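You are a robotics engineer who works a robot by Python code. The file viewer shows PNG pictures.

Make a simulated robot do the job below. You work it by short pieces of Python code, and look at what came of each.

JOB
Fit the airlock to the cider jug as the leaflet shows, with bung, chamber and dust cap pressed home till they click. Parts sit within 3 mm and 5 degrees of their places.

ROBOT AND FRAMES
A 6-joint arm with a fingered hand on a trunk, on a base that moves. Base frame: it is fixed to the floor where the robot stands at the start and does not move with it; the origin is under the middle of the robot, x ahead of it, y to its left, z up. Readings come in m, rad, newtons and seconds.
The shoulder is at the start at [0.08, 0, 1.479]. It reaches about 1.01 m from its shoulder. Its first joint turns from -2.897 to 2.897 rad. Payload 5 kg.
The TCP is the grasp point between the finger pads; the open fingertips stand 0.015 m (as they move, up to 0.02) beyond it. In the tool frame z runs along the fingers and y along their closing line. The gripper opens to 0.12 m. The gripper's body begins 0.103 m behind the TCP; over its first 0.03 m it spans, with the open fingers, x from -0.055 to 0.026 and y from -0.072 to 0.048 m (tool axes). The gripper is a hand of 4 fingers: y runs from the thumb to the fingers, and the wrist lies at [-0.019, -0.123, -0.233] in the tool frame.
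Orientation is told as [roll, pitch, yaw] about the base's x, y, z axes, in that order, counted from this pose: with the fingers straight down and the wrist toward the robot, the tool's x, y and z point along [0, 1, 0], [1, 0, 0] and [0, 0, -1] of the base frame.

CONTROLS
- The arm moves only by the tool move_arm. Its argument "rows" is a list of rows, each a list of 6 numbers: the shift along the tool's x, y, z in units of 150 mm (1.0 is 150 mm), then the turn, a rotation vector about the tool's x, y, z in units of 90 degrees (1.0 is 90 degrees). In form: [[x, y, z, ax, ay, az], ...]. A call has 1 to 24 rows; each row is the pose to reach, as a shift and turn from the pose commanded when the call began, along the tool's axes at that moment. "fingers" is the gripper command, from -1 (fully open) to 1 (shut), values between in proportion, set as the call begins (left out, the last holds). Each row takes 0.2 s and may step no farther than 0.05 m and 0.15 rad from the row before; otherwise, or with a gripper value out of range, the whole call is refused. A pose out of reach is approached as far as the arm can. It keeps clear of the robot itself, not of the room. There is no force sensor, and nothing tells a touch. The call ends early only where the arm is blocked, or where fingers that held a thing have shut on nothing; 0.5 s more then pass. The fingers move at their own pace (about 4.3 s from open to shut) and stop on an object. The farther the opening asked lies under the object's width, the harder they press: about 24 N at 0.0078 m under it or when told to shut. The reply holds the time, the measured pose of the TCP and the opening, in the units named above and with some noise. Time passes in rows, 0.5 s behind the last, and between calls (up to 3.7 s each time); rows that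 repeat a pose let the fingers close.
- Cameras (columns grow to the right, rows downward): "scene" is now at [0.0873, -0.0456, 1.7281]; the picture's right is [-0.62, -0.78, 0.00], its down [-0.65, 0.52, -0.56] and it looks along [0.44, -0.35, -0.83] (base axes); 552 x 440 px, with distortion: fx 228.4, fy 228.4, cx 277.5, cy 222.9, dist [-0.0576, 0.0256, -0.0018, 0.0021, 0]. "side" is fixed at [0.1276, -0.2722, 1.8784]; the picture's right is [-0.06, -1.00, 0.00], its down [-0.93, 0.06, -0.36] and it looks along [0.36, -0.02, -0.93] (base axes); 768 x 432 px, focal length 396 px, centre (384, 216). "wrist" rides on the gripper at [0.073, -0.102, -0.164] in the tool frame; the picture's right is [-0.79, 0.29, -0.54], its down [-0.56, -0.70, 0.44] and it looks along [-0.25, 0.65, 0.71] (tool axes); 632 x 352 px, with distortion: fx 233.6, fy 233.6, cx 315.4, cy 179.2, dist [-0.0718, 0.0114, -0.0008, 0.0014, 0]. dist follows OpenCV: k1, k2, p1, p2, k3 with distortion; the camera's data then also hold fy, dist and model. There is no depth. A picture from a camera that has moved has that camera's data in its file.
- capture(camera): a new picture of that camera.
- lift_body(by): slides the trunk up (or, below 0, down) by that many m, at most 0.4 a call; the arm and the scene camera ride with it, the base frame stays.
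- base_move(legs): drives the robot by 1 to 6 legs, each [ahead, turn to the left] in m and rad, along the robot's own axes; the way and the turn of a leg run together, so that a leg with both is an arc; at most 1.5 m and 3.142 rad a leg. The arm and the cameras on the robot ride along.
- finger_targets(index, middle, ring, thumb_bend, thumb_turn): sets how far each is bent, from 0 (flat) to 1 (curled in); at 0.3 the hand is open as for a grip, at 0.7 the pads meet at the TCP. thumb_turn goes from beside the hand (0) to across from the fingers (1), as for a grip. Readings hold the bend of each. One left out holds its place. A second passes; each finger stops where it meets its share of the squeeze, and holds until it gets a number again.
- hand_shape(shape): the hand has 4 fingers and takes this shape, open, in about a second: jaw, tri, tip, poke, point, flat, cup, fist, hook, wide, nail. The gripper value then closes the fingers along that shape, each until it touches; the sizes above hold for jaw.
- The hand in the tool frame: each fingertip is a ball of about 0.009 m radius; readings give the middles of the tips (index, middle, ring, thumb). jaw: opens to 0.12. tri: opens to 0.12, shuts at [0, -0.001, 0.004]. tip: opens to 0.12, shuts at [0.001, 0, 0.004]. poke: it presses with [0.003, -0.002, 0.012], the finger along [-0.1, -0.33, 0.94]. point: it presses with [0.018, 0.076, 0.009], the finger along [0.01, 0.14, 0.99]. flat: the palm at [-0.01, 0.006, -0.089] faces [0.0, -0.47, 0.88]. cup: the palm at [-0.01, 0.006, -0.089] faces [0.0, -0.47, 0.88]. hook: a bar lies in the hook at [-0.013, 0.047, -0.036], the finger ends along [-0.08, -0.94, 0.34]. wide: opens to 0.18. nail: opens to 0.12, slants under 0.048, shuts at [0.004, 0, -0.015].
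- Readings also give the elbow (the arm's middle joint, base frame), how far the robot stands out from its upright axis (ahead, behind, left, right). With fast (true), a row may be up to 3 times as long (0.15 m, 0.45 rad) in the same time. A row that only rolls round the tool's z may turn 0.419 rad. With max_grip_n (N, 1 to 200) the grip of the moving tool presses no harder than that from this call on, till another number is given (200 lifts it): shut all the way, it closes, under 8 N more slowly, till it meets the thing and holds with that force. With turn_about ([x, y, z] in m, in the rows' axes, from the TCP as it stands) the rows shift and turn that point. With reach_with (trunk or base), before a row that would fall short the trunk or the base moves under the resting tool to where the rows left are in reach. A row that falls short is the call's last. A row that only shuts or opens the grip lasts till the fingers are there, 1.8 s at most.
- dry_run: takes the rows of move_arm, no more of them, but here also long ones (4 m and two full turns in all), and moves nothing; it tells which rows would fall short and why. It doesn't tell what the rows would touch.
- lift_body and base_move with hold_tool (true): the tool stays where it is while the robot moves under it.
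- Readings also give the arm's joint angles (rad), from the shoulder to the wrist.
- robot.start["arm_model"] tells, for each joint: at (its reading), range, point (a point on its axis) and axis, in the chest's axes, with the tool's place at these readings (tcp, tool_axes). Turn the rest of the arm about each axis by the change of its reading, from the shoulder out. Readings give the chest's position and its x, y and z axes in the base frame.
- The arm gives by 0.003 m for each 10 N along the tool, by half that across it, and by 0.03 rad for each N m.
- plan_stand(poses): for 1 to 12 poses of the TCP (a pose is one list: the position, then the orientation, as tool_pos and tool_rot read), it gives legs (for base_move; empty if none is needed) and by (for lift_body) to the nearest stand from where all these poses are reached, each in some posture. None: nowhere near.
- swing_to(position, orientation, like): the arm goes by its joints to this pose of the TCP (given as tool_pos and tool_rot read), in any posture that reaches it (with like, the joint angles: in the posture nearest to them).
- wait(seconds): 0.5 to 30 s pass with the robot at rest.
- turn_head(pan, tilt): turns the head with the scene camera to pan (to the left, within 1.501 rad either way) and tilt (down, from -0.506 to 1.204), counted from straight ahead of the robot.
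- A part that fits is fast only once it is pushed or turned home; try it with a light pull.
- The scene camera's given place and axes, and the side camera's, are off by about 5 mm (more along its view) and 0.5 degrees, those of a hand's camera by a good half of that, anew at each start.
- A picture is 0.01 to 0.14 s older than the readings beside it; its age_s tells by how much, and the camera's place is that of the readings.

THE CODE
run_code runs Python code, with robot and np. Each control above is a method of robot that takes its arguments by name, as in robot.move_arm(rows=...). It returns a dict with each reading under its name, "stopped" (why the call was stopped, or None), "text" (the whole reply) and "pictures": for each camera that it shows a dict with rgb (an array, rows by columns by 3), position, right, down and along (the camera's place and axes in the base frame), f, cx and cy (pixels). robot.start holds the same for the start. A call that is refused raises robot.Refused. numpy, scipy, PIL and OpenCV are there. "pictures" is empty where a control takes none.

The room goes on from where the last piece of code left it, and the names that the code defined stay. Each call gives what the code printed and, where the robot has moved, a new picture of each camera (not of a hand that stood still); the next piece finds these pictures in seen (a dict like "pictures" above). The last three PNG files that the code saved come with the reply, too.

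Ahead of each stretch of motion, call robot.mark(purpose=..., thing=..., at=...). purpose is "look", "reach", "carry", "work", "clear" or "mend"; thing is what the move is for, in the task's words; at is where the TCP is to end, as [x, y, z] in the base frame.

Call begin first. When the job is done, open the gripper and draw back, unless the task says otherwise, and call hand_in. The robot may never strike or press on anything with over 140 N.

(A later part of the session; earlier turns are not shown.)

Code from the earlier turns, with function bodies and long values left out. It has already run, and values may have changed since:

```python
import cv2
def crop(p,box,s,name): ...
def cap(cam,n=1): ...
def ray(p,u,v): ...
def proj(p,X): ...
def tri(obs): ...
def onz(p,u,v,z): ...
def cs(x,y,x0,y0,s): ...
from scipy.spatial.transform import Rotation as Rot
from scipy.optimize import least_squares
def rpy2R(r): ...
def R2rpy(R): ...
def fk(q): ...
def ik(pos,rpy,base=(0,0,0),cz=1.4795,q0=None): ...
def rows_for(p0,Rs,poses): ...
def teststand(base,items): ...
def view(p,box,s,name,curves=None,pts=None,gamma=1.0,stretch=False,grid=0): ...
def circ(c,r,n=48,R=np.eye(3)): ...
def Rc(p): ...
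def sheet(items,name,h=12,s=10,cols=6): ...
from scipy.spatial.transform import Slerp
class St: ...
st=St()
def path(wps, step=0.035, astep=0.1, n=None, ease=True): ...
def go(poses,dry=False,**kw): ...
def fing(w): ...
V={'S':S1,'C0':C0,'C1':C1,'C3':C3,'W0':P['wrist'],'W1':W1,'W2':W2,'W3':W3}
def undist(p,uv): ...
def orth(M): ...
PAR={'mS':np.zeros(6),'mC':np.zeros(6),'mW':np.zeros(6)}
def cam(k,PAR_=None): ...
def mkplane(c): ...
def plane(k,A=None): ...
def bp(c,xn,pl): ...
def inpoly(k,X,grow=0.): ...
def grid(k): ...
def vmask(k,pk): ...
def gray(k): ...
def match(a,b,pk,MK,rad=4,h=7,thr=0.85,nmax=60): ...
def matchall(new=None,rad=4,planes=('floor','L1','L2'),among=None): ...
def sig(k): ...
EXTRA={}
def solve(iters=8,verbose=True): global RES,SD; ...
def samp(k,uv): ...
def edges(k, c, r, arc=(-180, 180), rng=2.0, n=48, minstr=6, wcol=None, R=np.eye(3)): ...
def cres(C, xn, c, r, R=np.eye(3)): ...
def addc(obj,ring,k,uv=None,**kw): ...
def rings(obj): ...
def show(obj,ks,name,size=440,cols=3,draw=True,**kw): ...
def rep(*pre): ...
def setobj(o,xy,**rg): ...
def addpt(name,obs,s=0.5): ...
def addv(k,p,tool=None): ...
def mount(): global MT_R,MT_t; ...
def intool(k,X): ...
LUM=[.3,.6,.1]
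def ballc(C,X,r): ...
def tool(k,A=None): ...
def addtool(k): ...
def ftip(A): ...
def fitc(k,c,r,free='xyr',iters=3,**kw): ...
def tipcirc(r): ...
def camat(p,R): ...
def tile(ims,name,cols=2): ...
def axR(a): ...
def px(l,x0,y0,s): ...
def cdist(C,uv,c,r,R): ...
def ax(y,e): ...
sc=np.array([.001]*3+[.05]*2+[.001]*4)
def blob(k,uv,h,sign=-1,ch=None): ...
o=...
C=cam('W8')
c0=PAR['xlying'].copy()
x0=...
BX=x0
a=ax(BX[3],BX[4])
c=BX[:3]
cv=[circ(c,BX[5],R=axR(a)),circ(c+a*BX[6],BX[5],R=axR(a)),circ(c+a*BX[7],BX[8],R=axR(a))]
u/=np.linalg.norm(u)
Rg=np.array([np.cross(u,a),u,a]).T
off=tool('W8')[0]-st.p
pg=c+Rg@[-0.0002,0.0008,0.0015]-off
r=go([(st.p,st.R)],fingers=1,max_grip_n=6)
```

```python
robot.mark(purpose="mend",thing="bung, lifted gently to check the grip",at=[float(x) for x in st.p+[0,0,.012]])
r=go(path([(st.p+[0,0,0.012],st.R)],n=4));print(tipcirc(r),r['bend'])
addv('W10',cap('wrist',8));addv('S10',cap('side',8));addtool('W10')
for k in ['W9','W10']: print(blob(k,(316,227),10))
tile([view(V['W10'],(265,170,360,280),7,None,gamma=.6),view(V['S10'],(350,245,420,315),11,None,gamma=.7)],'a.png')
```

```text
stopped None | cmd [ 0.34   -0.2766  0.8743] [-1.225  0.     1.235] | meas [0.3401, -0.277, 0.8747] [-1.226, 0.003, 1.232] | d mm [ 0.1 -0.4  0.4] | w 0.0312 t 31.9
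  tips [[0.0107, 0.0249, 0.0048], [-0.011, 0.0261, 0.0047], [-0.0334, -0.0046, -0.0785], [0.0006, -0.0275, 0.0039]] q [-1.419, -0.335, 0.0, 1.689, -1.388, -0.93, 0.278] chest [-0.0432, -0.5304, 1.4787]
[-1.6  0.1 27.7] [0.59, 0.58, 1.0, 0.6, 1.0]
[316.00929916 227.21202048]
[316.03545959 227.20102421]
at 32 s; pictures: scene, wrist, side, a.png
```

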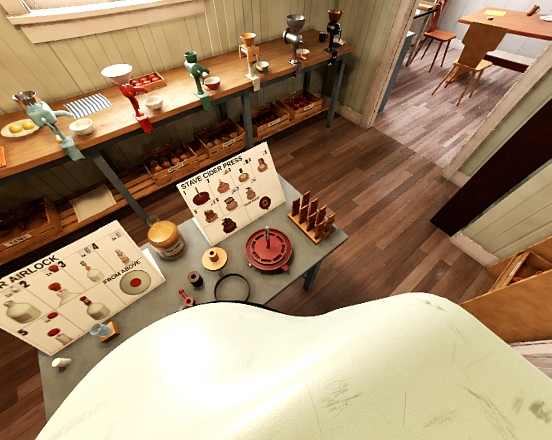

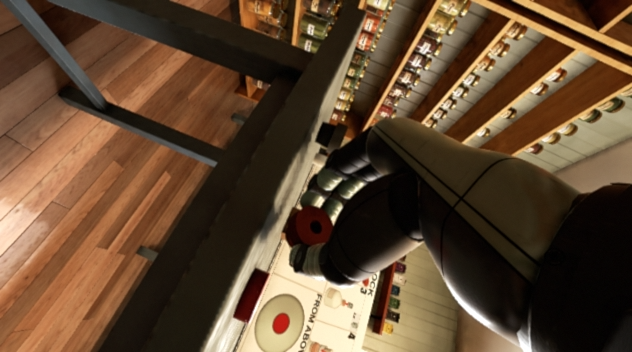

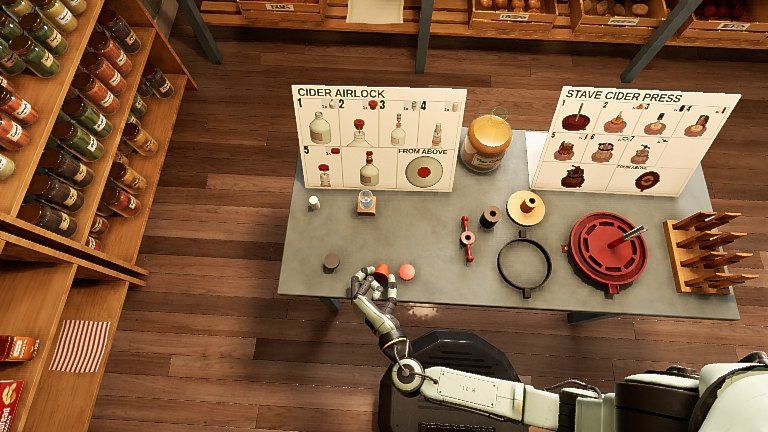

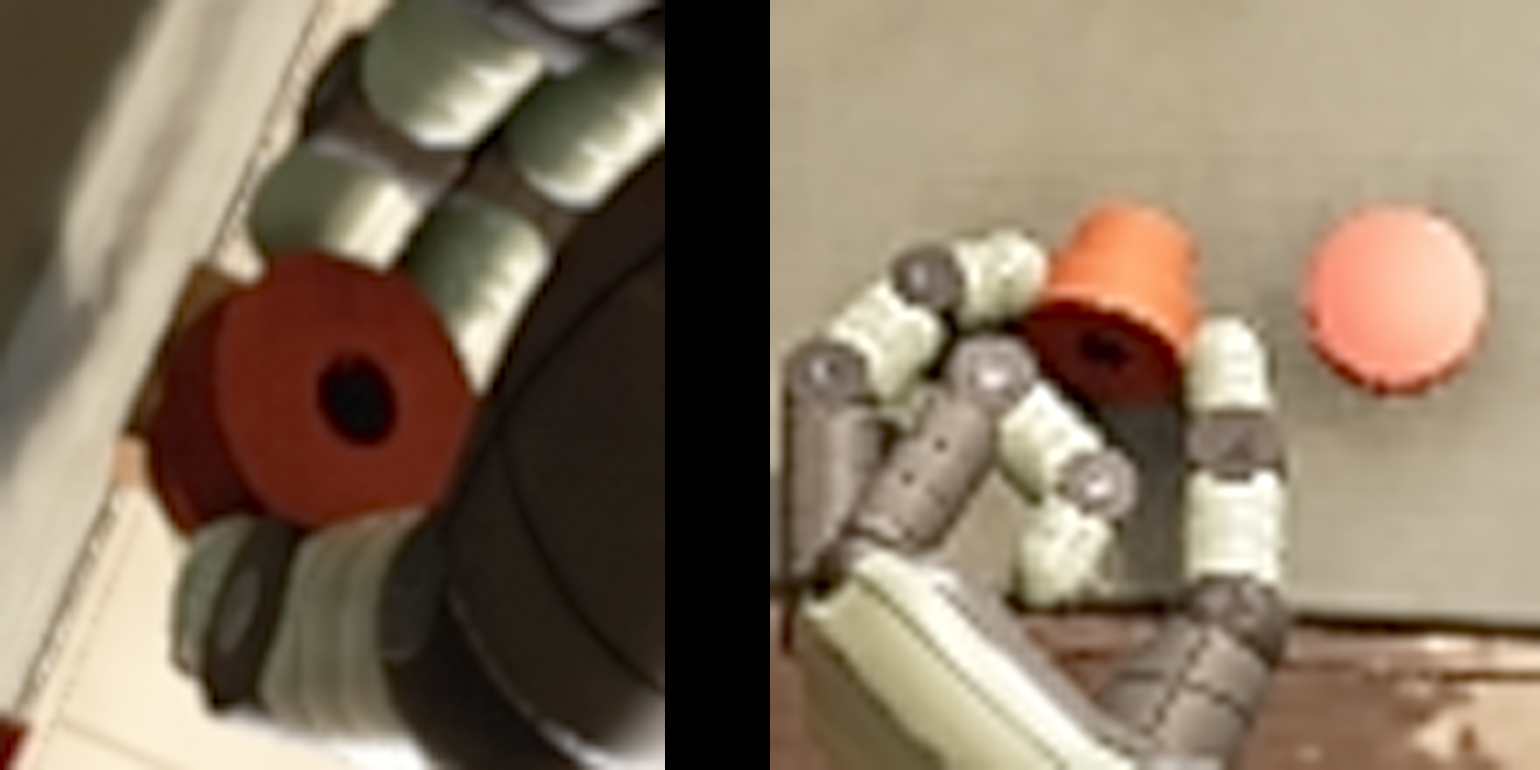

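```python
_go=go
def go(poses,dry=False,**kw):
    r=_go(poses,dry,**kw)
    if not dry and r['stopped']:
        st.p=np.array(r['tool_pos']);st.R=rpy2R(r['tool_rot'])
    return r
Rup=rpy2R([0,0,0.45]);sl=Slerp([0,1],Rot.from_matrix([st.R,Rup]))
pp=path([([0.358,-0.295,0.905],sl(0.2).as_matrix()),([0.46,-0.43,0.96],Rup)],astep=0.095)
print(len(pp),go(pp,dry=True))
robot.mark(purpose="carry",thing="bung to the jug's mouth",at=[0.6962,-0.598,1.055])
r=go(pp);print(tipcirc(r))
addv('W11',cap('wrist',8));addtool('W11');b=blob('W11',(316,227),10);print(b)
if not r['stopped'] and np.linalg.norm(b-[316.03,227.2])<0.7:
    r=go(path([([0.57,-0.56,1.085],0.45),([0.678,-0.615,1.135],0.45)],step=0.028));print(tipcirc(r))
    addv('W12',cap('wrist',10));addtool('W12');addv('S12',cap('side',8));addv('C12',cap('scene',8));print(blob('W12',(316,227),10))
    view(V['W12'],(190,170,350,310),8,'a.png',gamma=0.8)
```

```text
17 every row is in reach
fingertips at the last pose, as now bent (base frame): [[0.478, -0.41, 0.955], [0.488, -0.429, 0.955], [0.47, -0.462, 1.038], [0.436, -0.442, 0.956]]
stopped None | cmd [ 0.46 -0.43  0.96] [0.   0.   0.45] | meas [0.4599, -0.4314, 0.9602] [0.001, 0.001, 0.446] | d mm [-0.1 -1.4  0.2] | w 0.0312 t 35.8
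  tips [[0.0107, 0.0249, 0.0048], [-0.011, 0.0261, 0.0047], [-0.0334, -0.0046, -0.0785], [0.0006, -0.0275, 0.0039]] q [-0.244, -0.084, 0.0, 2.138, 0.197, -1.438, -0.29] chest [-0.043, -0.5305, 1.4787]
[-1.6  0.1 27.7]
[315.91034503 227.1176266 ]
stopped None | cmd [ 0.678 -0.615  1.135] [0.   0.   0.45] | meas [0.6775, -0.6147, 1.135] [0.001, 0.003, 0.446] | d mm [-0.5  0.3  0. ] | w 0.0326 t 39.0
  tips [[0.0107, 0.0249, 0.0048], [-0.0124, 0.0265, 0.004], [-0.0334, -0.0046, -0.0785], [0.0006, -0.0275, 0.0039]] q [0.14, 0.644, 0.0, 1.635, 0.41, -1.747, -0.525] chest [-0.0428, -0.5305, 1.4787]
[-2.6  0.3 28. ]
[316.07905542 226.91782218]
at 39 s; pictures: scene, wrist, side, a.png
```

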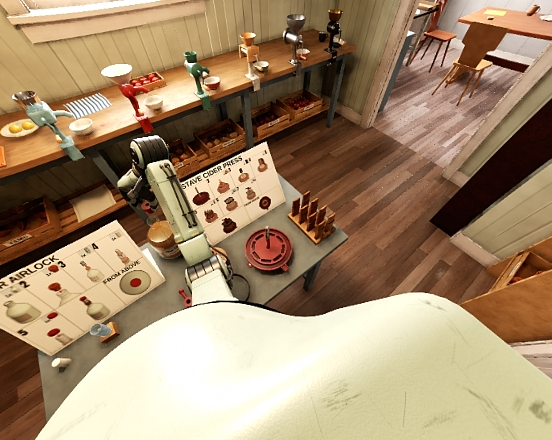

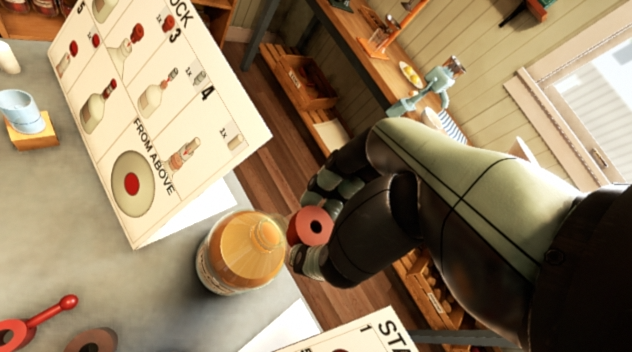

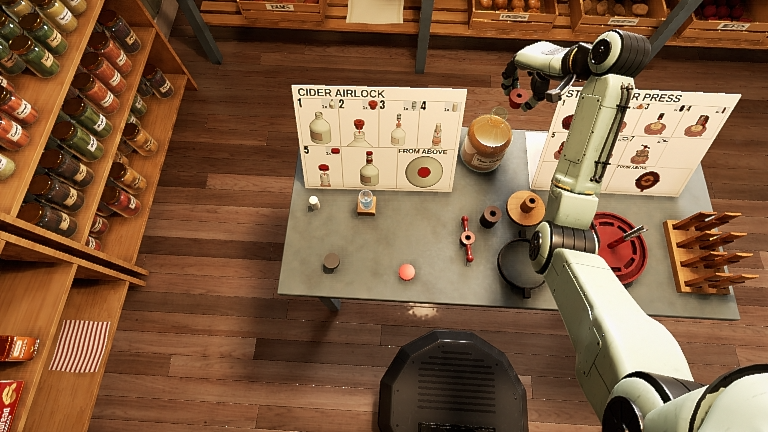

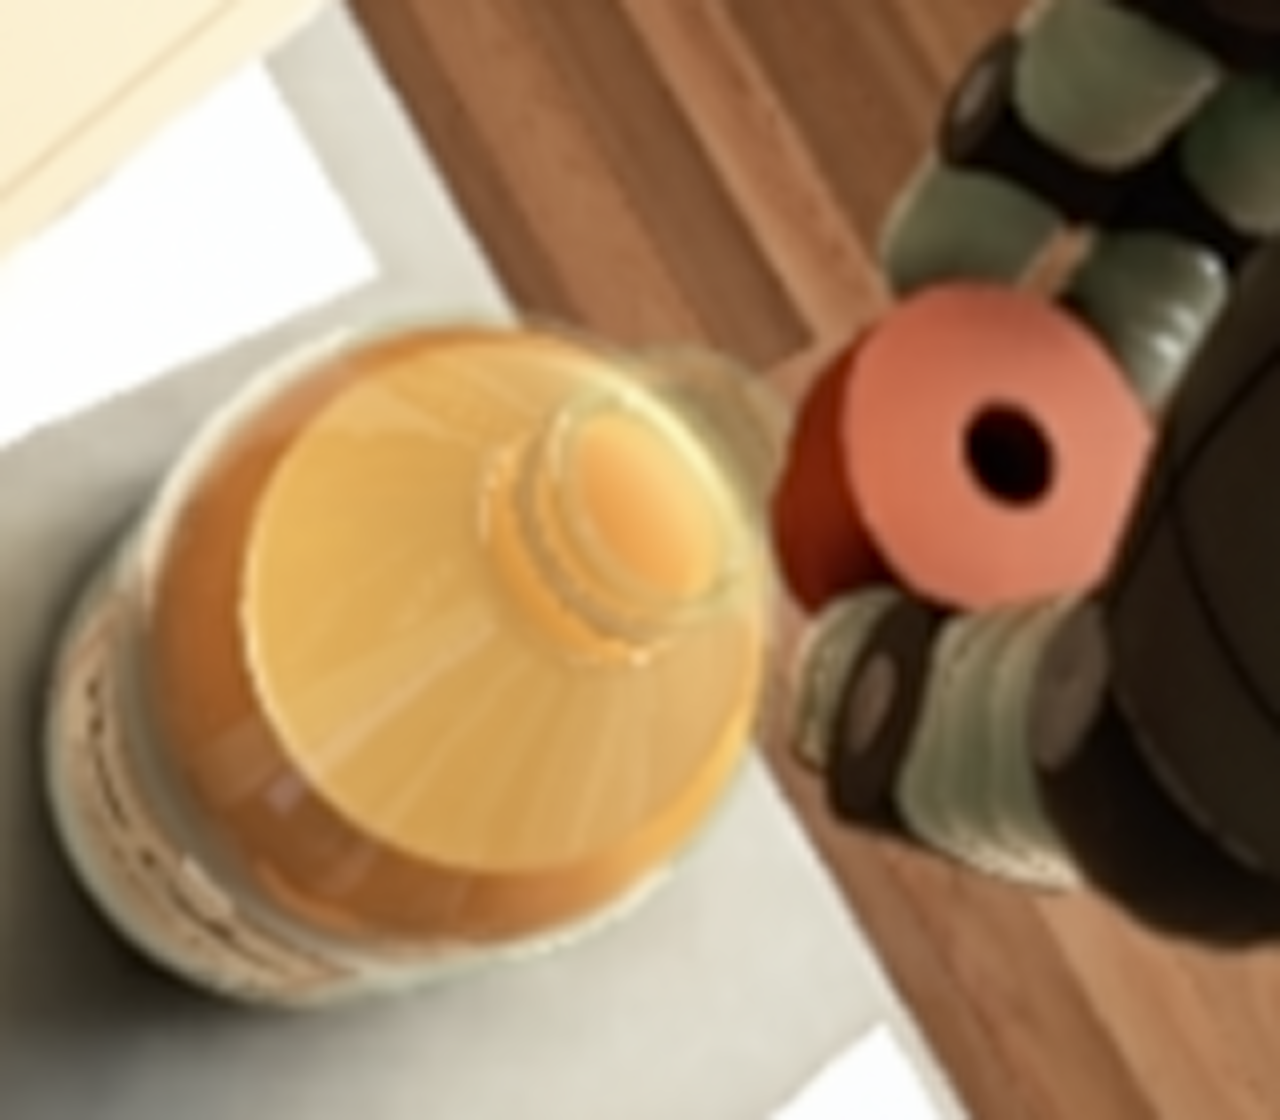

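```python
matchall(new=['W12'],rad=3,among=['S','W2','W3','W4','W5','W7','C3','W0','W11','W10'])
matchall(new=['W11'],rad=3,among=['S','W2','W4','W7','W12','W10'])
matchall(new=['W10'],rad=3,among=['S','W2','W4','W7','W8','W9'])
o['W12']=blob('W12',(131.5,184),15);o['W9']=blob('W9',(287,324),14);o['W10']=blob('W10',(281,322),14);addpt('dot',o,s=0.3)
solve(3,False)
PAR['ojug_base']=np.array([.842,.06])
for it in range(2):
    addc('jug','cider','W12',arc=(-100,100),wcol=[0,.7,.7],n=72);solve(3,False)
rep('ojug','m','dW1');print({k:v for k,v in RES.items() if 'W12' in k or 'jug' in k or 'dot' in k})
J=PAR['ojug']
cv=[circ([*J,z],r_) for z,r_ in [(1.04,.015),(1.04,.021),(1.03,.021),(1.015,.019)]]
tile([view(cam('W12'),(243,205,297,259),12,None,curves=c_,stretch=True) for c_ in (None,cv)]+[view(cam('W2'),(204,205,250,251),14,None,curves=c_,stretch=True) for c_ in (None,cv)],'a.png')
tile([view(cam('S'),(484,100,514,130),20,None,curves=c_,stretch=True) for c_ in (None,cv)]+[view(cam('C3'),(142,210,167,235),24,None,curves=c_,stretch=True) for c_ in (None,cv)],'b.png')
view(V['W12'],(0,0,260,200),5,'c.png')
```

```text
mS [-0.8  0.6 -4.3 -2.9  0.6 -0.7] +- [0.6 0.7 0.8 0.5 0.5 0.5]
mC [ -4.    2.6   3.4   5.5   1.2 -10.2] +- [0.8 0.9 0.9 0.9 0.9 0.9]
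mW [ 0.4 -1.6 -2.8 -3.7  0.1  1.2] +- [0.3 0.4 0.6 0.6 0.5 0.5]
dW1 [ 0.2 -0.5  0.5  0.8 -0.1  0.5] +- [0.4 0.4 0.4 0.6 0.6 0.7]
ojug [ 696.4 -597.9] +- [0.6 0.4]
ojug_cider [967.3  48.1] +- [1.2 0.4]
ojug_base [842.  60.] +- [1000. 1000.]
dW10 [-0.2  0.5  0.7 -0.6 -0.8 -0.1] +- [0.3 0.4 0.3 0.5 0.5 0.5]
dW11 [-0.8  0.3  0.6 -0.6 -0.6 -1.3] +- [0.3 0.3 0.3 0.7 0.7 0.6]
dW12 [ 0.9 -0.1  0.1 -0.3  0.2  1.9] +- [0.3 0.3 0.3 0.6 0.6 0.5]
{('S', 'W12', 'L1'): (52, 0.05), ('C3', 'W12', 'L1'): (48, 0.05), ('W0', 'W12', 'L1'): (8, 0.02), ('W12', 'W2', 'L1'): (68, 0.05), ('W12', 'W3', 'L1'): (12, 0.05), ('W12', 'W4', 'L1'): (44, 0.06), ('W12', 'W5', 'L1'): (56, 0.05), ('W12', 'W7', 'L1'): (32, 0.06), ('W12', 'W11', 'L1'): (66, 0.06), ('jug', 'cider', 'S'): (42, 0.13), ('jug', 'cider', 'C0'): (41, 0.12), ('jug', 'cider', 'C3'): (42, 0.12), ('jug', 'cider', 'W2'): (65, 0.1), ('x', 'dot', 'S'): (2, 0.04), ('x', 'dot', 'W2'): (2, 0.03), ('x', 'dot', 'W8'): (2, 0.05), ('x', 'dot', 'C3'): (2, 0.03), ('x', 'dot', 'C0'): (2, 0.03), ('tool', 'W12'): (6, 0.36), ('x', 'dot', 'W12'): (2, 0.09), ('x', 'dot', 'W9'): (2, 0.14), ('x', 'dot', 'W10'): (2, 0.14), ('jug', 'cider', 'W12'): (36, 0.09)}
at 39 s; pictures: a.png, b.png, c.png
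```

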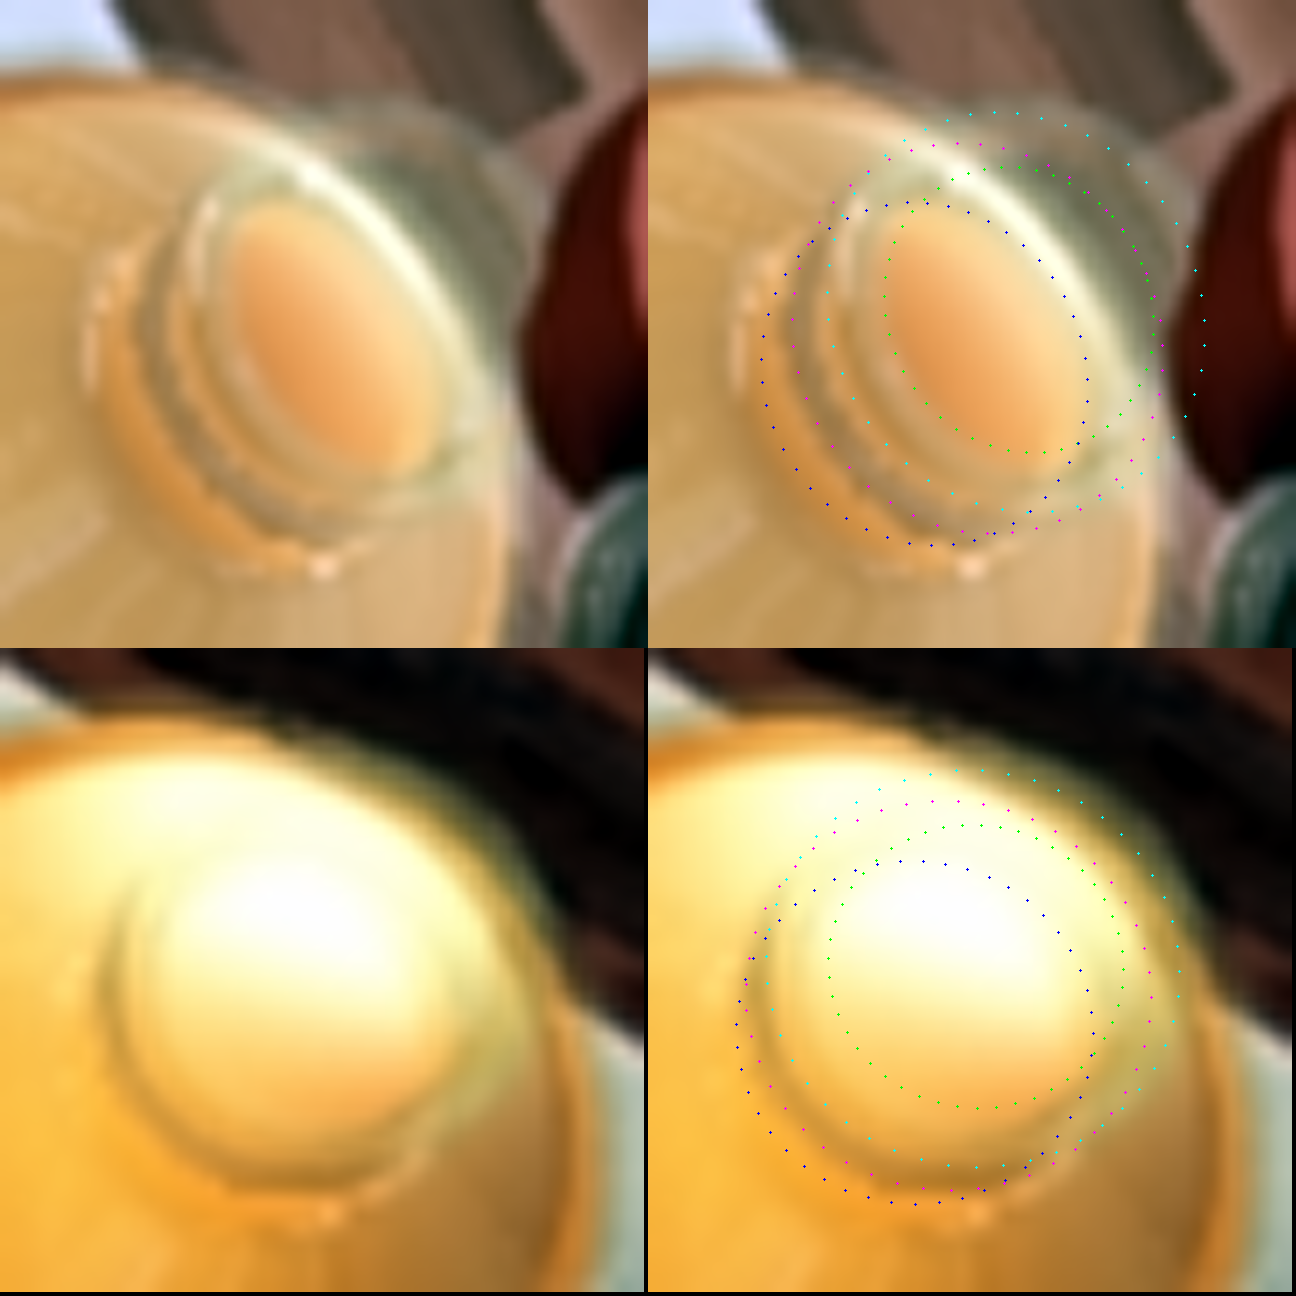

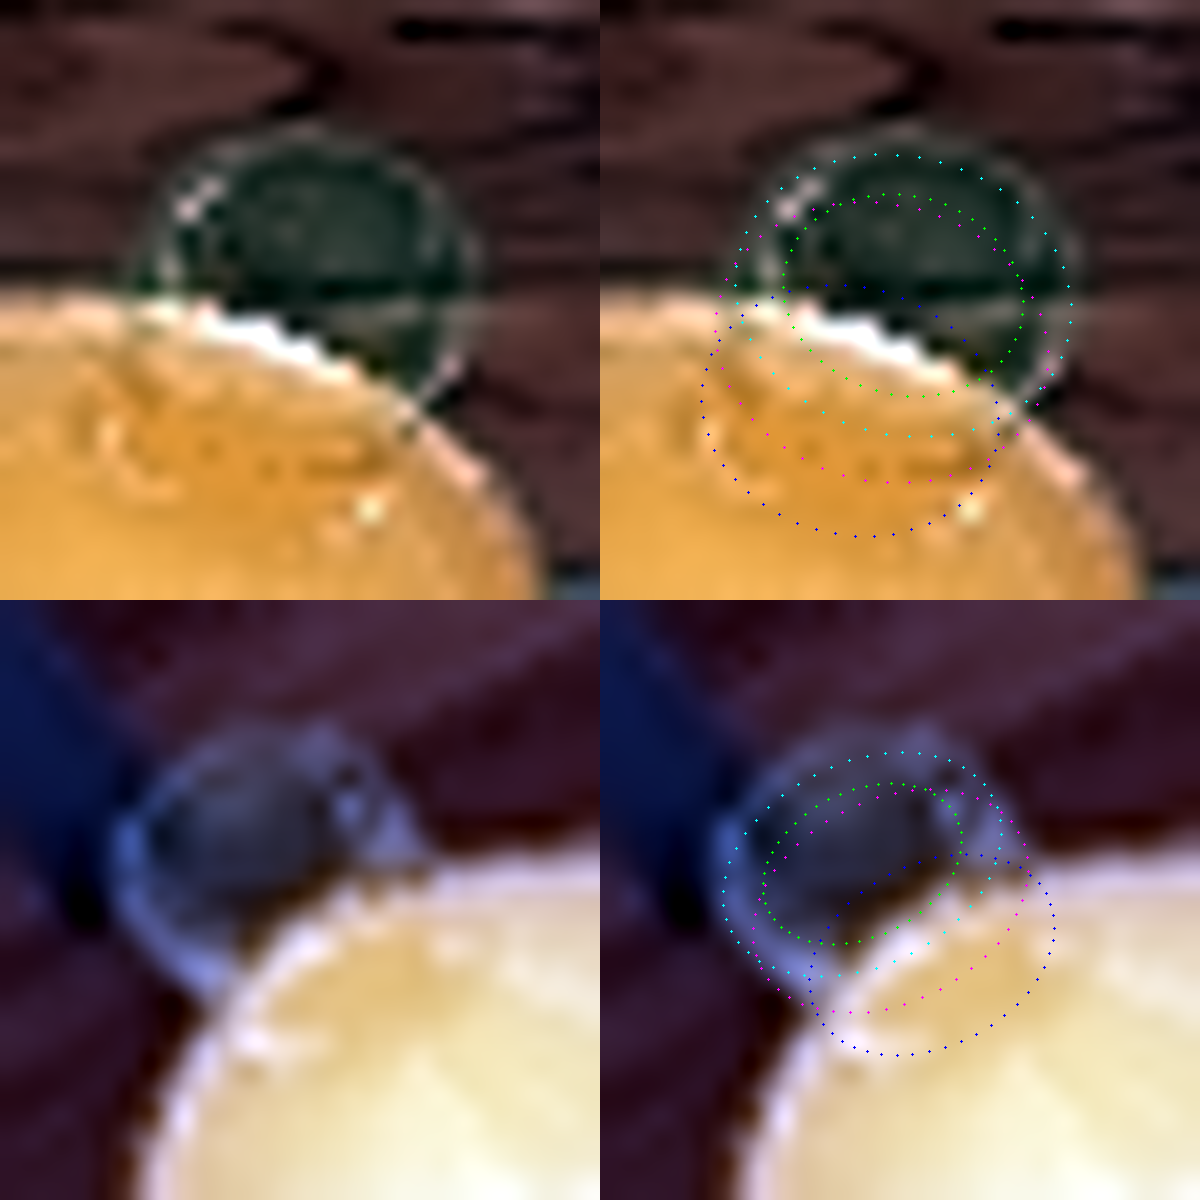

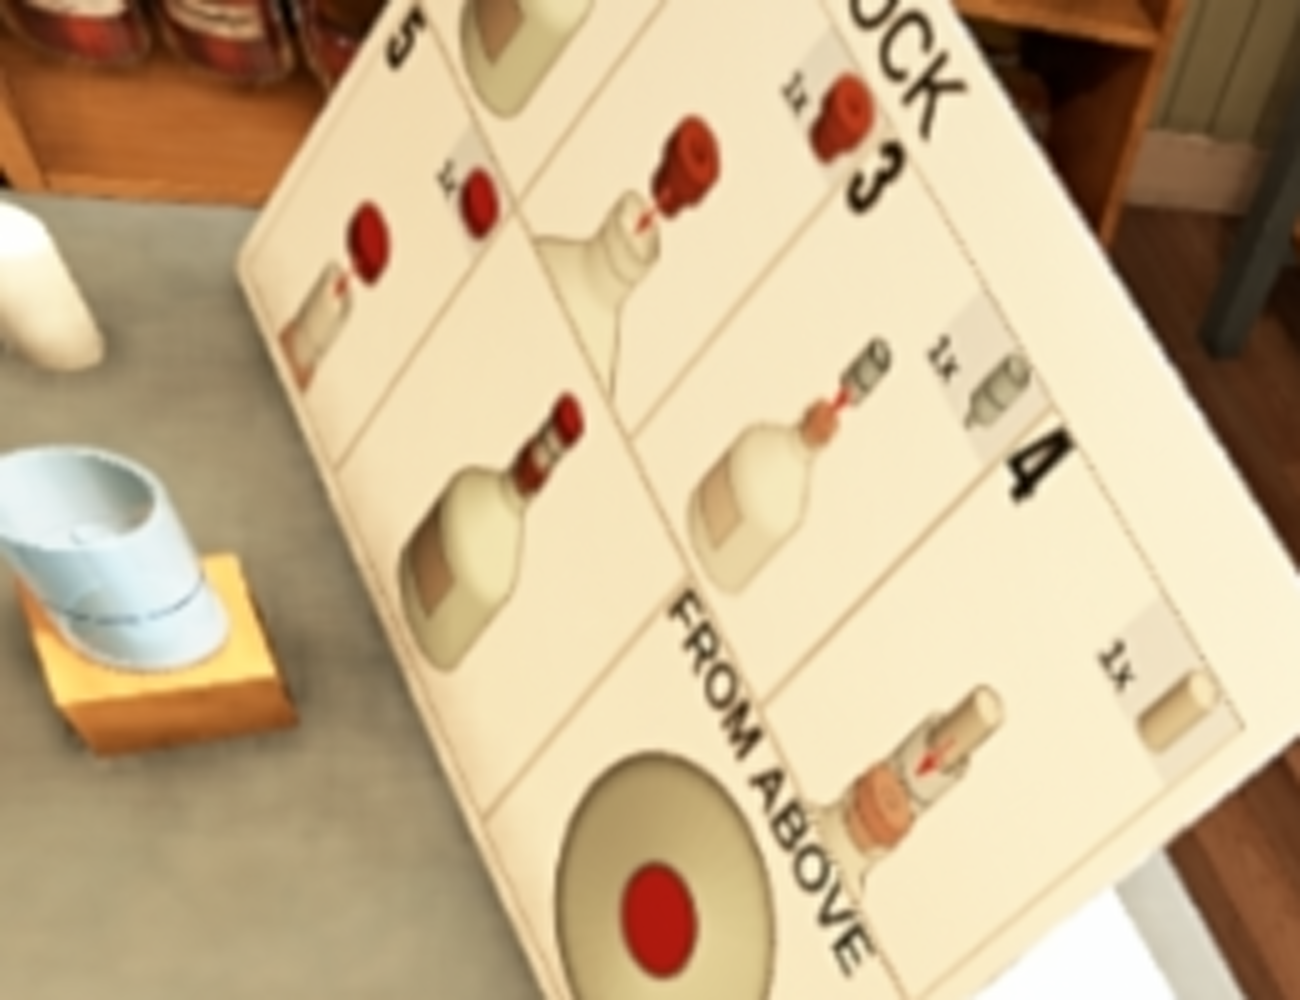

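```python
print('from lying pose',intool('W9',BX[:3]),tool('W9')[1].T@ax(BX[3],BX[4]))
bS=blob('S12',(519.5,96),5);bW=blob('W12',(316,227),10);print(bS)
X,e=tri([(cam('S12'),*bS),(cam('W12'),*bW)]);print(X,e,intool('W12',X))
tp,R=tool('W12');print(tp-st.p,R2rpy(R))
c=bp(cam('W12'),undist(V['W12'],bW),(tp+R@[0,0,-.0017],R[:,2]))[0][0];print(intool('W12',c))
def bungcv(c,a): return [circ(c,.020,R=axR(a)),circ(c+a*.0135,.020,R=axR(a)),circ(c+a*.032,.0133,R=axR(a)),circ(c,.006,24,R=axR(a))]
cv=bungcv(c,R[:,2])
tp1,R1=tool('W11');cv1=bungcv(tp1+R1@intool('W12',c),R1[:,2])
tp0,R0_=tool('W10');cv0=bungcv(tp0+R0_@intool('W12',c),R0_[:,2])
tile([view(cam('W12'),(280,197,340,257),10,None,gamma=.7,curves=cv),view(cam('W11'),(280,197,340,257),10,None,gamma=.7,curves=cv1),view(cam('S12'),(502,82,536,116),17,None,gamma=.7,curves=cv),view(cam('S10'),(364,255,398,289),17,None,gamma=.7,curves=cv0)],'a.png')
cv=[circ([*J,z],r_) for z,r_ in [(1.045,.015),(1.045,.020),(1.04,.022),(1.033,.022)]]
tile([view(cam('W12'),(243,205,297,259),12,None,curves=cv,stretch=True),view(cam('S'),(484,100,514,130),20,None,curves=cv,stretch=True)],'b.png')
```

```text
from lying pose [-0.00114878  0.00008465 -0.00171756] [0.00266777 0.00346386 0.99999044]
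[519.21073668  95.68337307]
[ 0.68036157 -0.61532462  1.13438867] [8.754056881724245e-05, 8.754056881718234e-05] [-0.00190834  0.00210625 -0.00016218]
[-0.00036287  0.00048692 -0.00076364] [0.00203383 0.00284053 0.44661417]
[-0.00114059  0.00104188 -0.0017    ]
at 39 s; pictures: a.png, b.png
```

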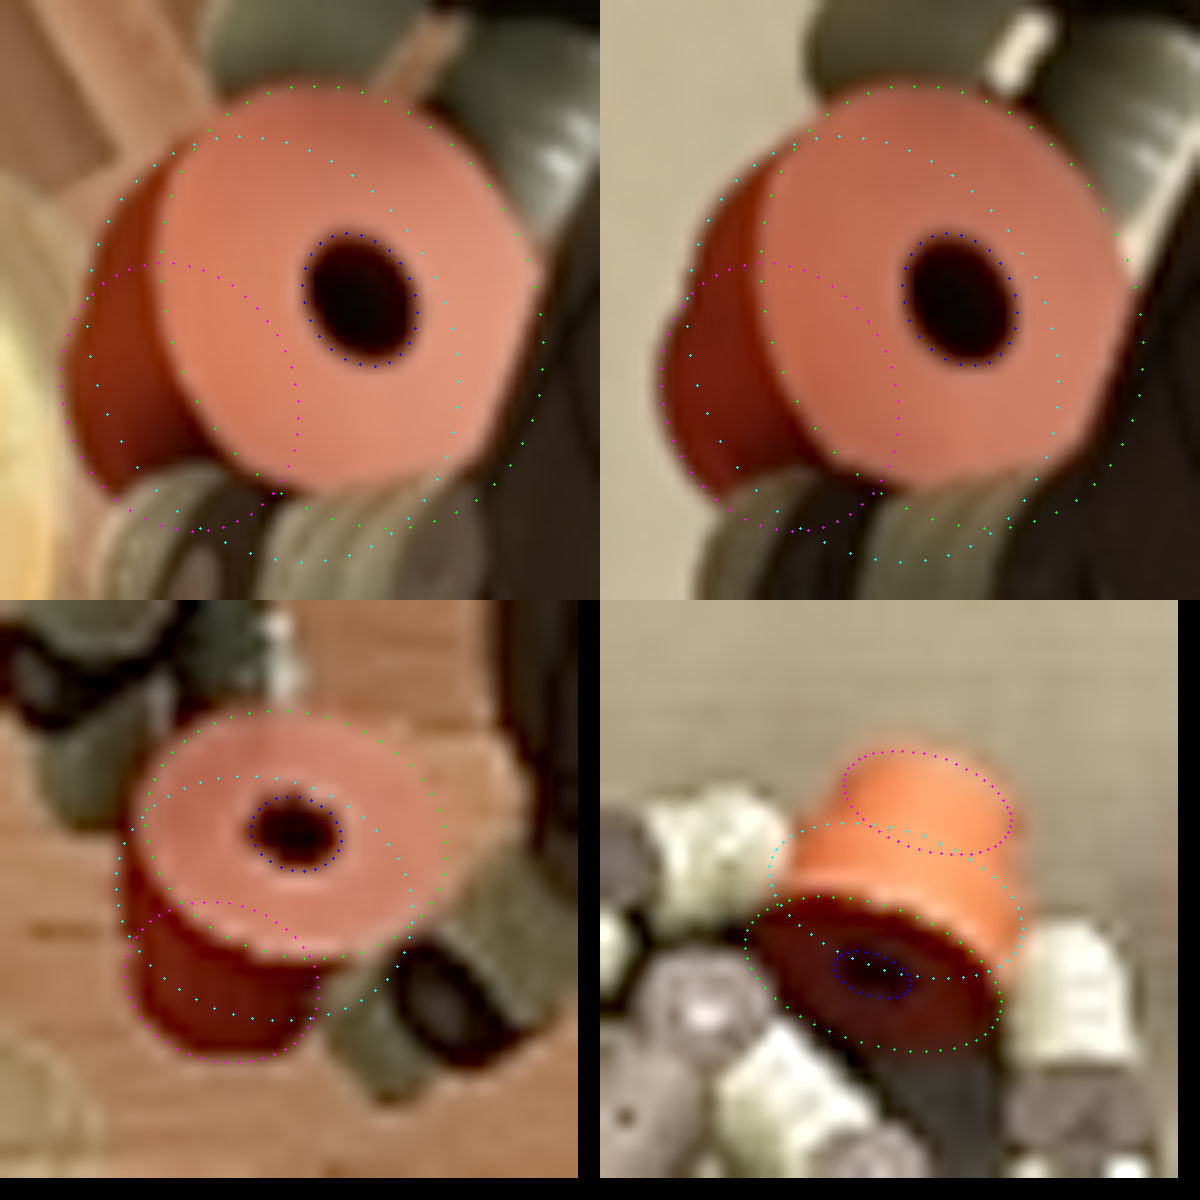

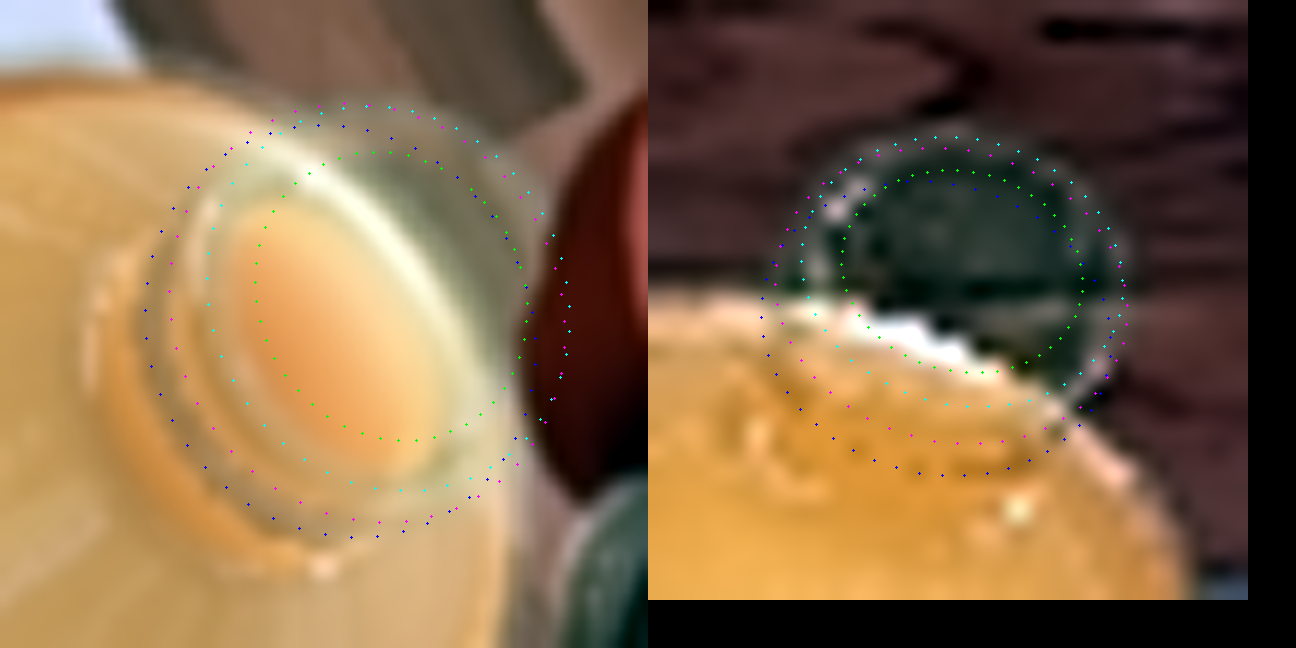

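```python
HB=np.array([-0.0011,0.0010,-0.0017]);off=np.array([-0.0004,0.0003,-0.0004])
def tgt(z,H,R=None):
    R=st.R if R is None else R
    return np.array([*PAR['ojug'],z])-R@H-off
robot.mark(purpose="carry",thing="bung to the jug's mouth",at=[0.695,-0.5974,1.057])
p=tgt(1.084,HB)
r=go(path([(p+[-0.003,-0.003,0.02],.45),(p,.45)],step=0.015))
def snap(n,side=True,scene=False,among=['S','W2','W12']):
    addv(f'W{n}',cap('wrist',8));addtool(f'W{n}')
    if side: addv(f'S{n}',cap('side',8))
    if scene: addv(f'C{n}',cap('scene',8))
    matchall(new=[f'W{n}'],rad=3,among=among);solve(3,False)
    tp,R=tool(f'W{n}');print('tool-cmd mm',((tp-st.p)*1000).round(2),'rot',(Rot.from_matrix(R@st.R.T).as_rotvec()*1000).round(1),'sd',(SD[f'dW{n}']*1000).round(1))
    return tp,R
tp,R=snap(13)
print(blob('W13',(316,227),10),(tp+R@(HB+[0,0,.032])).round(4),PAR['ojug'])
cv=[circ([*J,z],r_) for z,r_ in [(1.045,.015),(1.033,.022)]]+bungcv(tp+R@HB,R[:,2])
tile([view(cam('W13'),(260,195,340,275),9,None,curves=cv,gamma=.7),view(cam('S13'),(480,85,528,133),15,None,curves=cv,gamma=.7)],'b.png')
```

```text
stopped None | cmd [ 0.6954 -0.5976  1.0827] [0.   0.   0.45] | meas [0.6948, -0.5989, 1.0832] [-0.001, 0.001, 0.446] | d mm [-0.6 -1.3  0.5] | w 0.0322 t 40.4
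  tips [[0.0107, 0.0249, 0.0048], [-0.0124, 0.0265, 0.004], [-0.0334, -0.0046, -0.0785], [0.0006, -0.0275, 0.0039]] q [0.103, 0.606, 0.0, 1.532, 0.384, -1.602, -0.555] chest [-0.0431, -0.5306, 1.4787]
tool-cmd mm [-0.14 -0.13  0.22] rot [-1.7  1.5 -3.5] sd [0.3 0.3 0.3 0.6 0.6 0.6]
[316.10193774 227.37395913] [ 0.6966 -0.5984  1.0526] [ 0.69651508 -0.59786037]
at 40 s; pictures: scene, wrist, side, b.png
```

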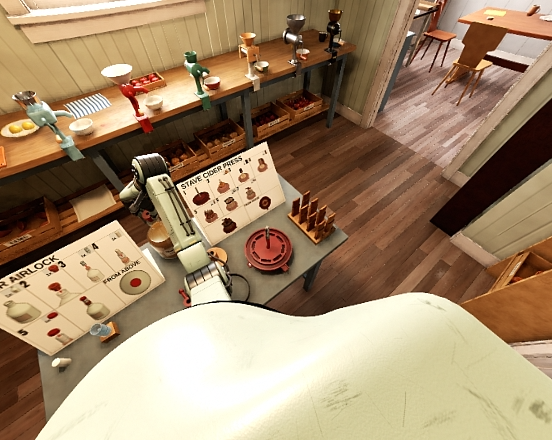

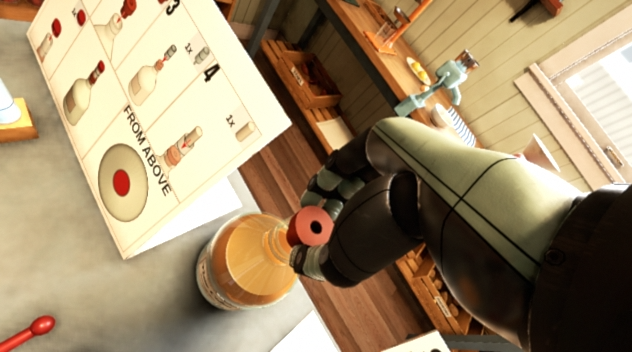

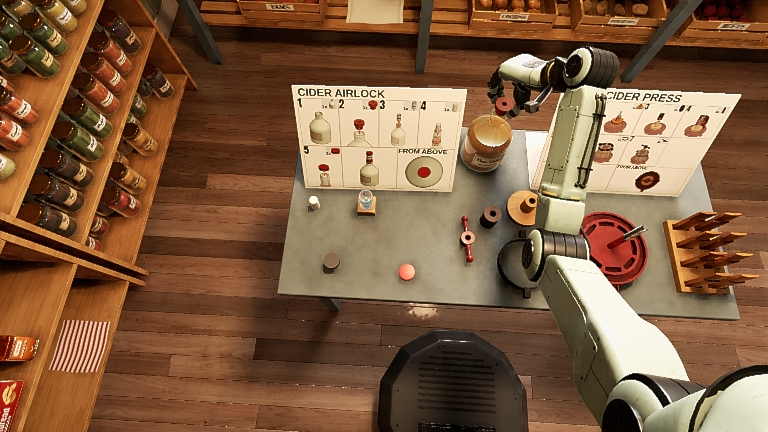

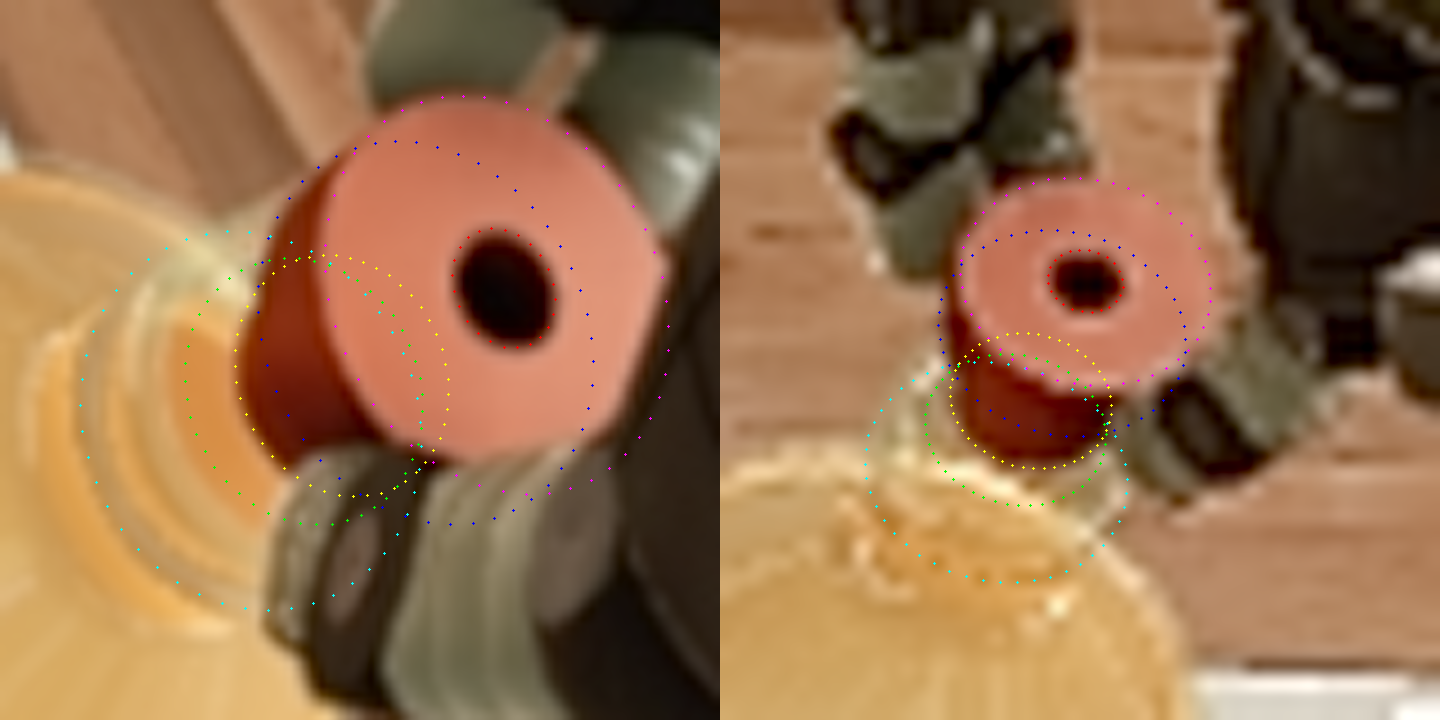

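```python
def zonaxis(k,uv):
    o,d=ray(cam(k),*uv);J=PAR['ojug'];t=((J-o[:2])@d[:2])/(d[:2]@d[:2]);X=o+t*d
    return round(X[2],4),round(float(np.cross(d[:2]/np.linalg.norm(d[:2]),X[:2]-J))*1000,1)
def bungz(n,z):
    out=[]
    for k,h in [(f'W{n}',10),(f'S{n}',5)]:
        b=blob(k,proj(cam(k),[*PAR['ojug'],z])[0],h);out.append((k,b.round(2),zonaxis(k,b)))
    print(out)
r=go(path([([0.6954,-0.5973,1.061],.45)],step=0.005))
tp,R=snap(14);bungz(14,1.063)
tile([view(cam('W14'),(260,195,340,275),9,None,gamma=.7),view(cam('S14'),(480,85,528,133),15,None,gamma=.7)],'b.png')
```

```text
stopped None | cmd [ 0.6954 -0.5973  1.061 ] [0.   0.   0.45] | meas [0.6942, -0.5977, 1.0606] [-0.001, 0.001, 0.446] | d mm [-1.2 -0.4 -0.4] | w 0.0322 t 41.9
  tips [[0.0107, 0.0249, 0.0048], [-0.0124, 0.0265, 0.004], [-0.0334, -0.0046, -0.0785], [0.0006, -0.0275, 0.0039]] q [0.101, 0.581, 0.0, 1.506, 0.384, -1.555, -0.572] chest [-0.0429, -0.5306, 1.4787]
tool-cmd mm [-0.59  0.44 -0.32] rot [-1.2  1.  -4. ] sd [0.2 0.3 0.3 0.7 0.6 0.6]
[('W14', array([316.08, 227.38]), (np.float64(1.0617), 0.0)), ('S14', array([501.66, 109.33]), (np.float64(1.0626), -0.0))]
at 42 s; pictures: scene, wrist, side, b.png
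```

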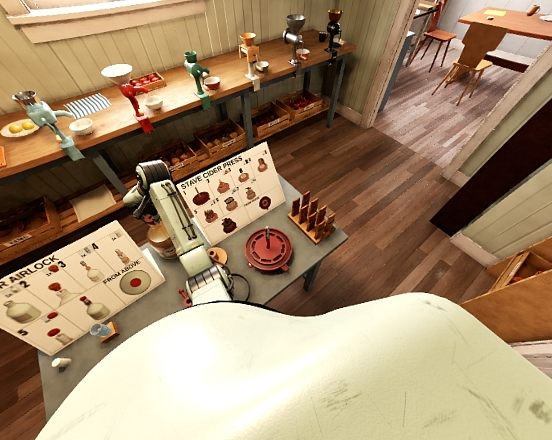

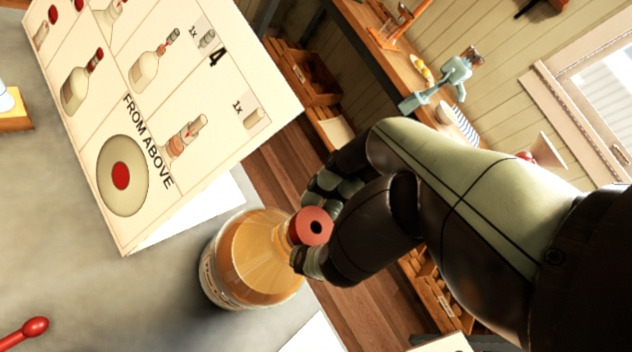

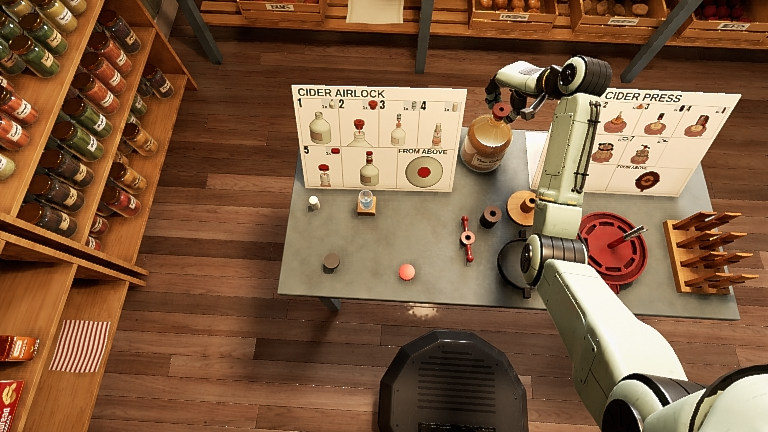

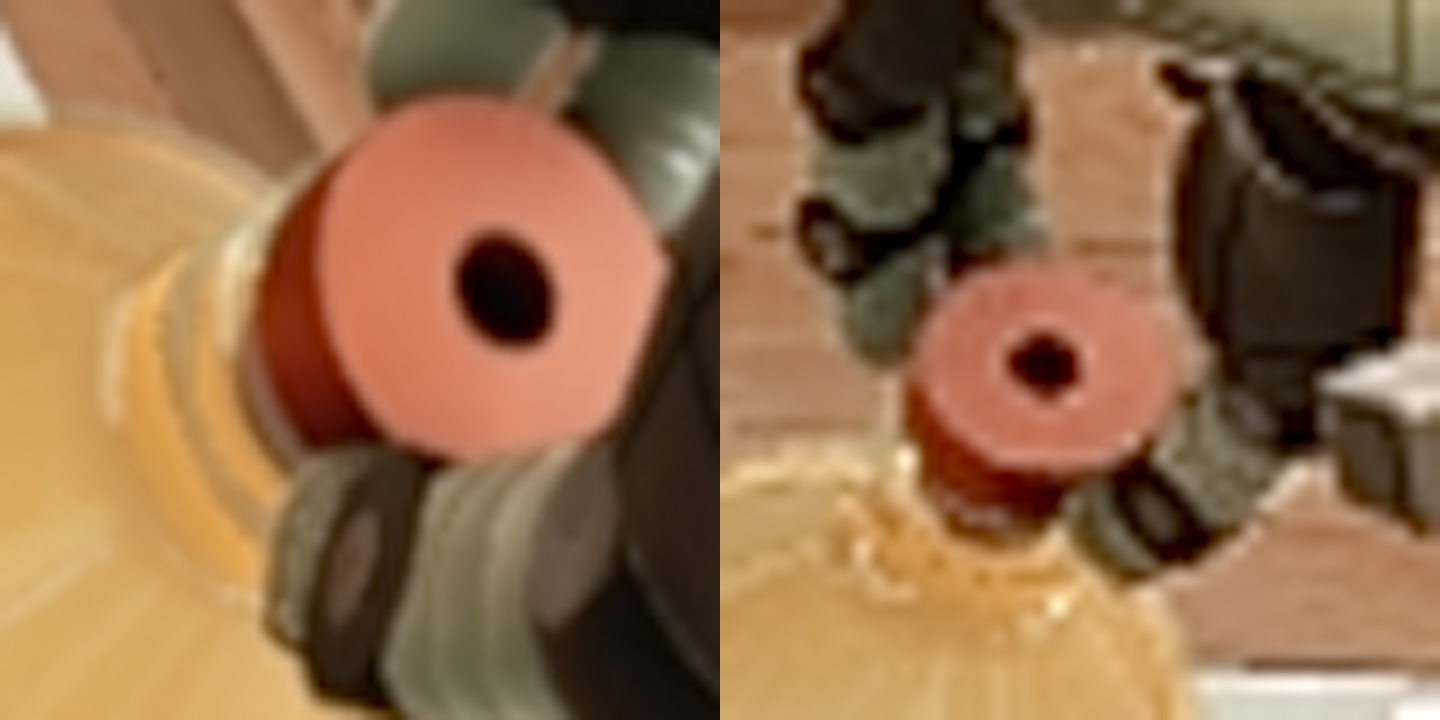

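```python
robot.mark(purpose="work",thing="press the bung home",at=[0.695,-0.5974,1.054])
r=go(path([([0.6954,-0.5973,1.052],.45)],n=6),fingers=1,max_grip_n=15)
tp,R=snap(15);bungz(15,1.057)
tile([view(cam('W15'),(260,195,340,275),9,None,gamma=.7),view(cam('S15'),(480,85,528,133),15,None,gamma=.7)],'b.png')
```

```text
stopped None | cmd [ 0.6954 -0.5973  1.052 ] [0.   0.   0.45] | meas [0.6961, -0.5977, 1.0554] [-0.002, 0.0, 0.446] | d mm [ 0.7 -0.4  3.4] | w 0.0314 t 43.2
  tips [[0.0104, 0.0245, 0.0057], [-0.011, 0.0249, 0.0045], [-0.0334, -0.0046, -0.0785], [-0.0002, -0.0259, 0.0038]] q [0.101, 0.576, 0.0, 1.497, 0.386, -1.539, -0.579] chest [-0.0433, -0.5291, 1.4793]
tool-cmd mm [0.42 0.27 4.24] rot [-0.6 -3.6 -3.6] sd [0.2 0.3 0.3 0.7 0.6 0.6]
[('W15', array([316.73, 227.3 ]), (np.float64(1.0594), -0.1)), ('S15', array([501.19, 110.05]), (np.float64(1.0595), 0.3))]
at 43 s; pictures: scene, wrist, side, b.png
```

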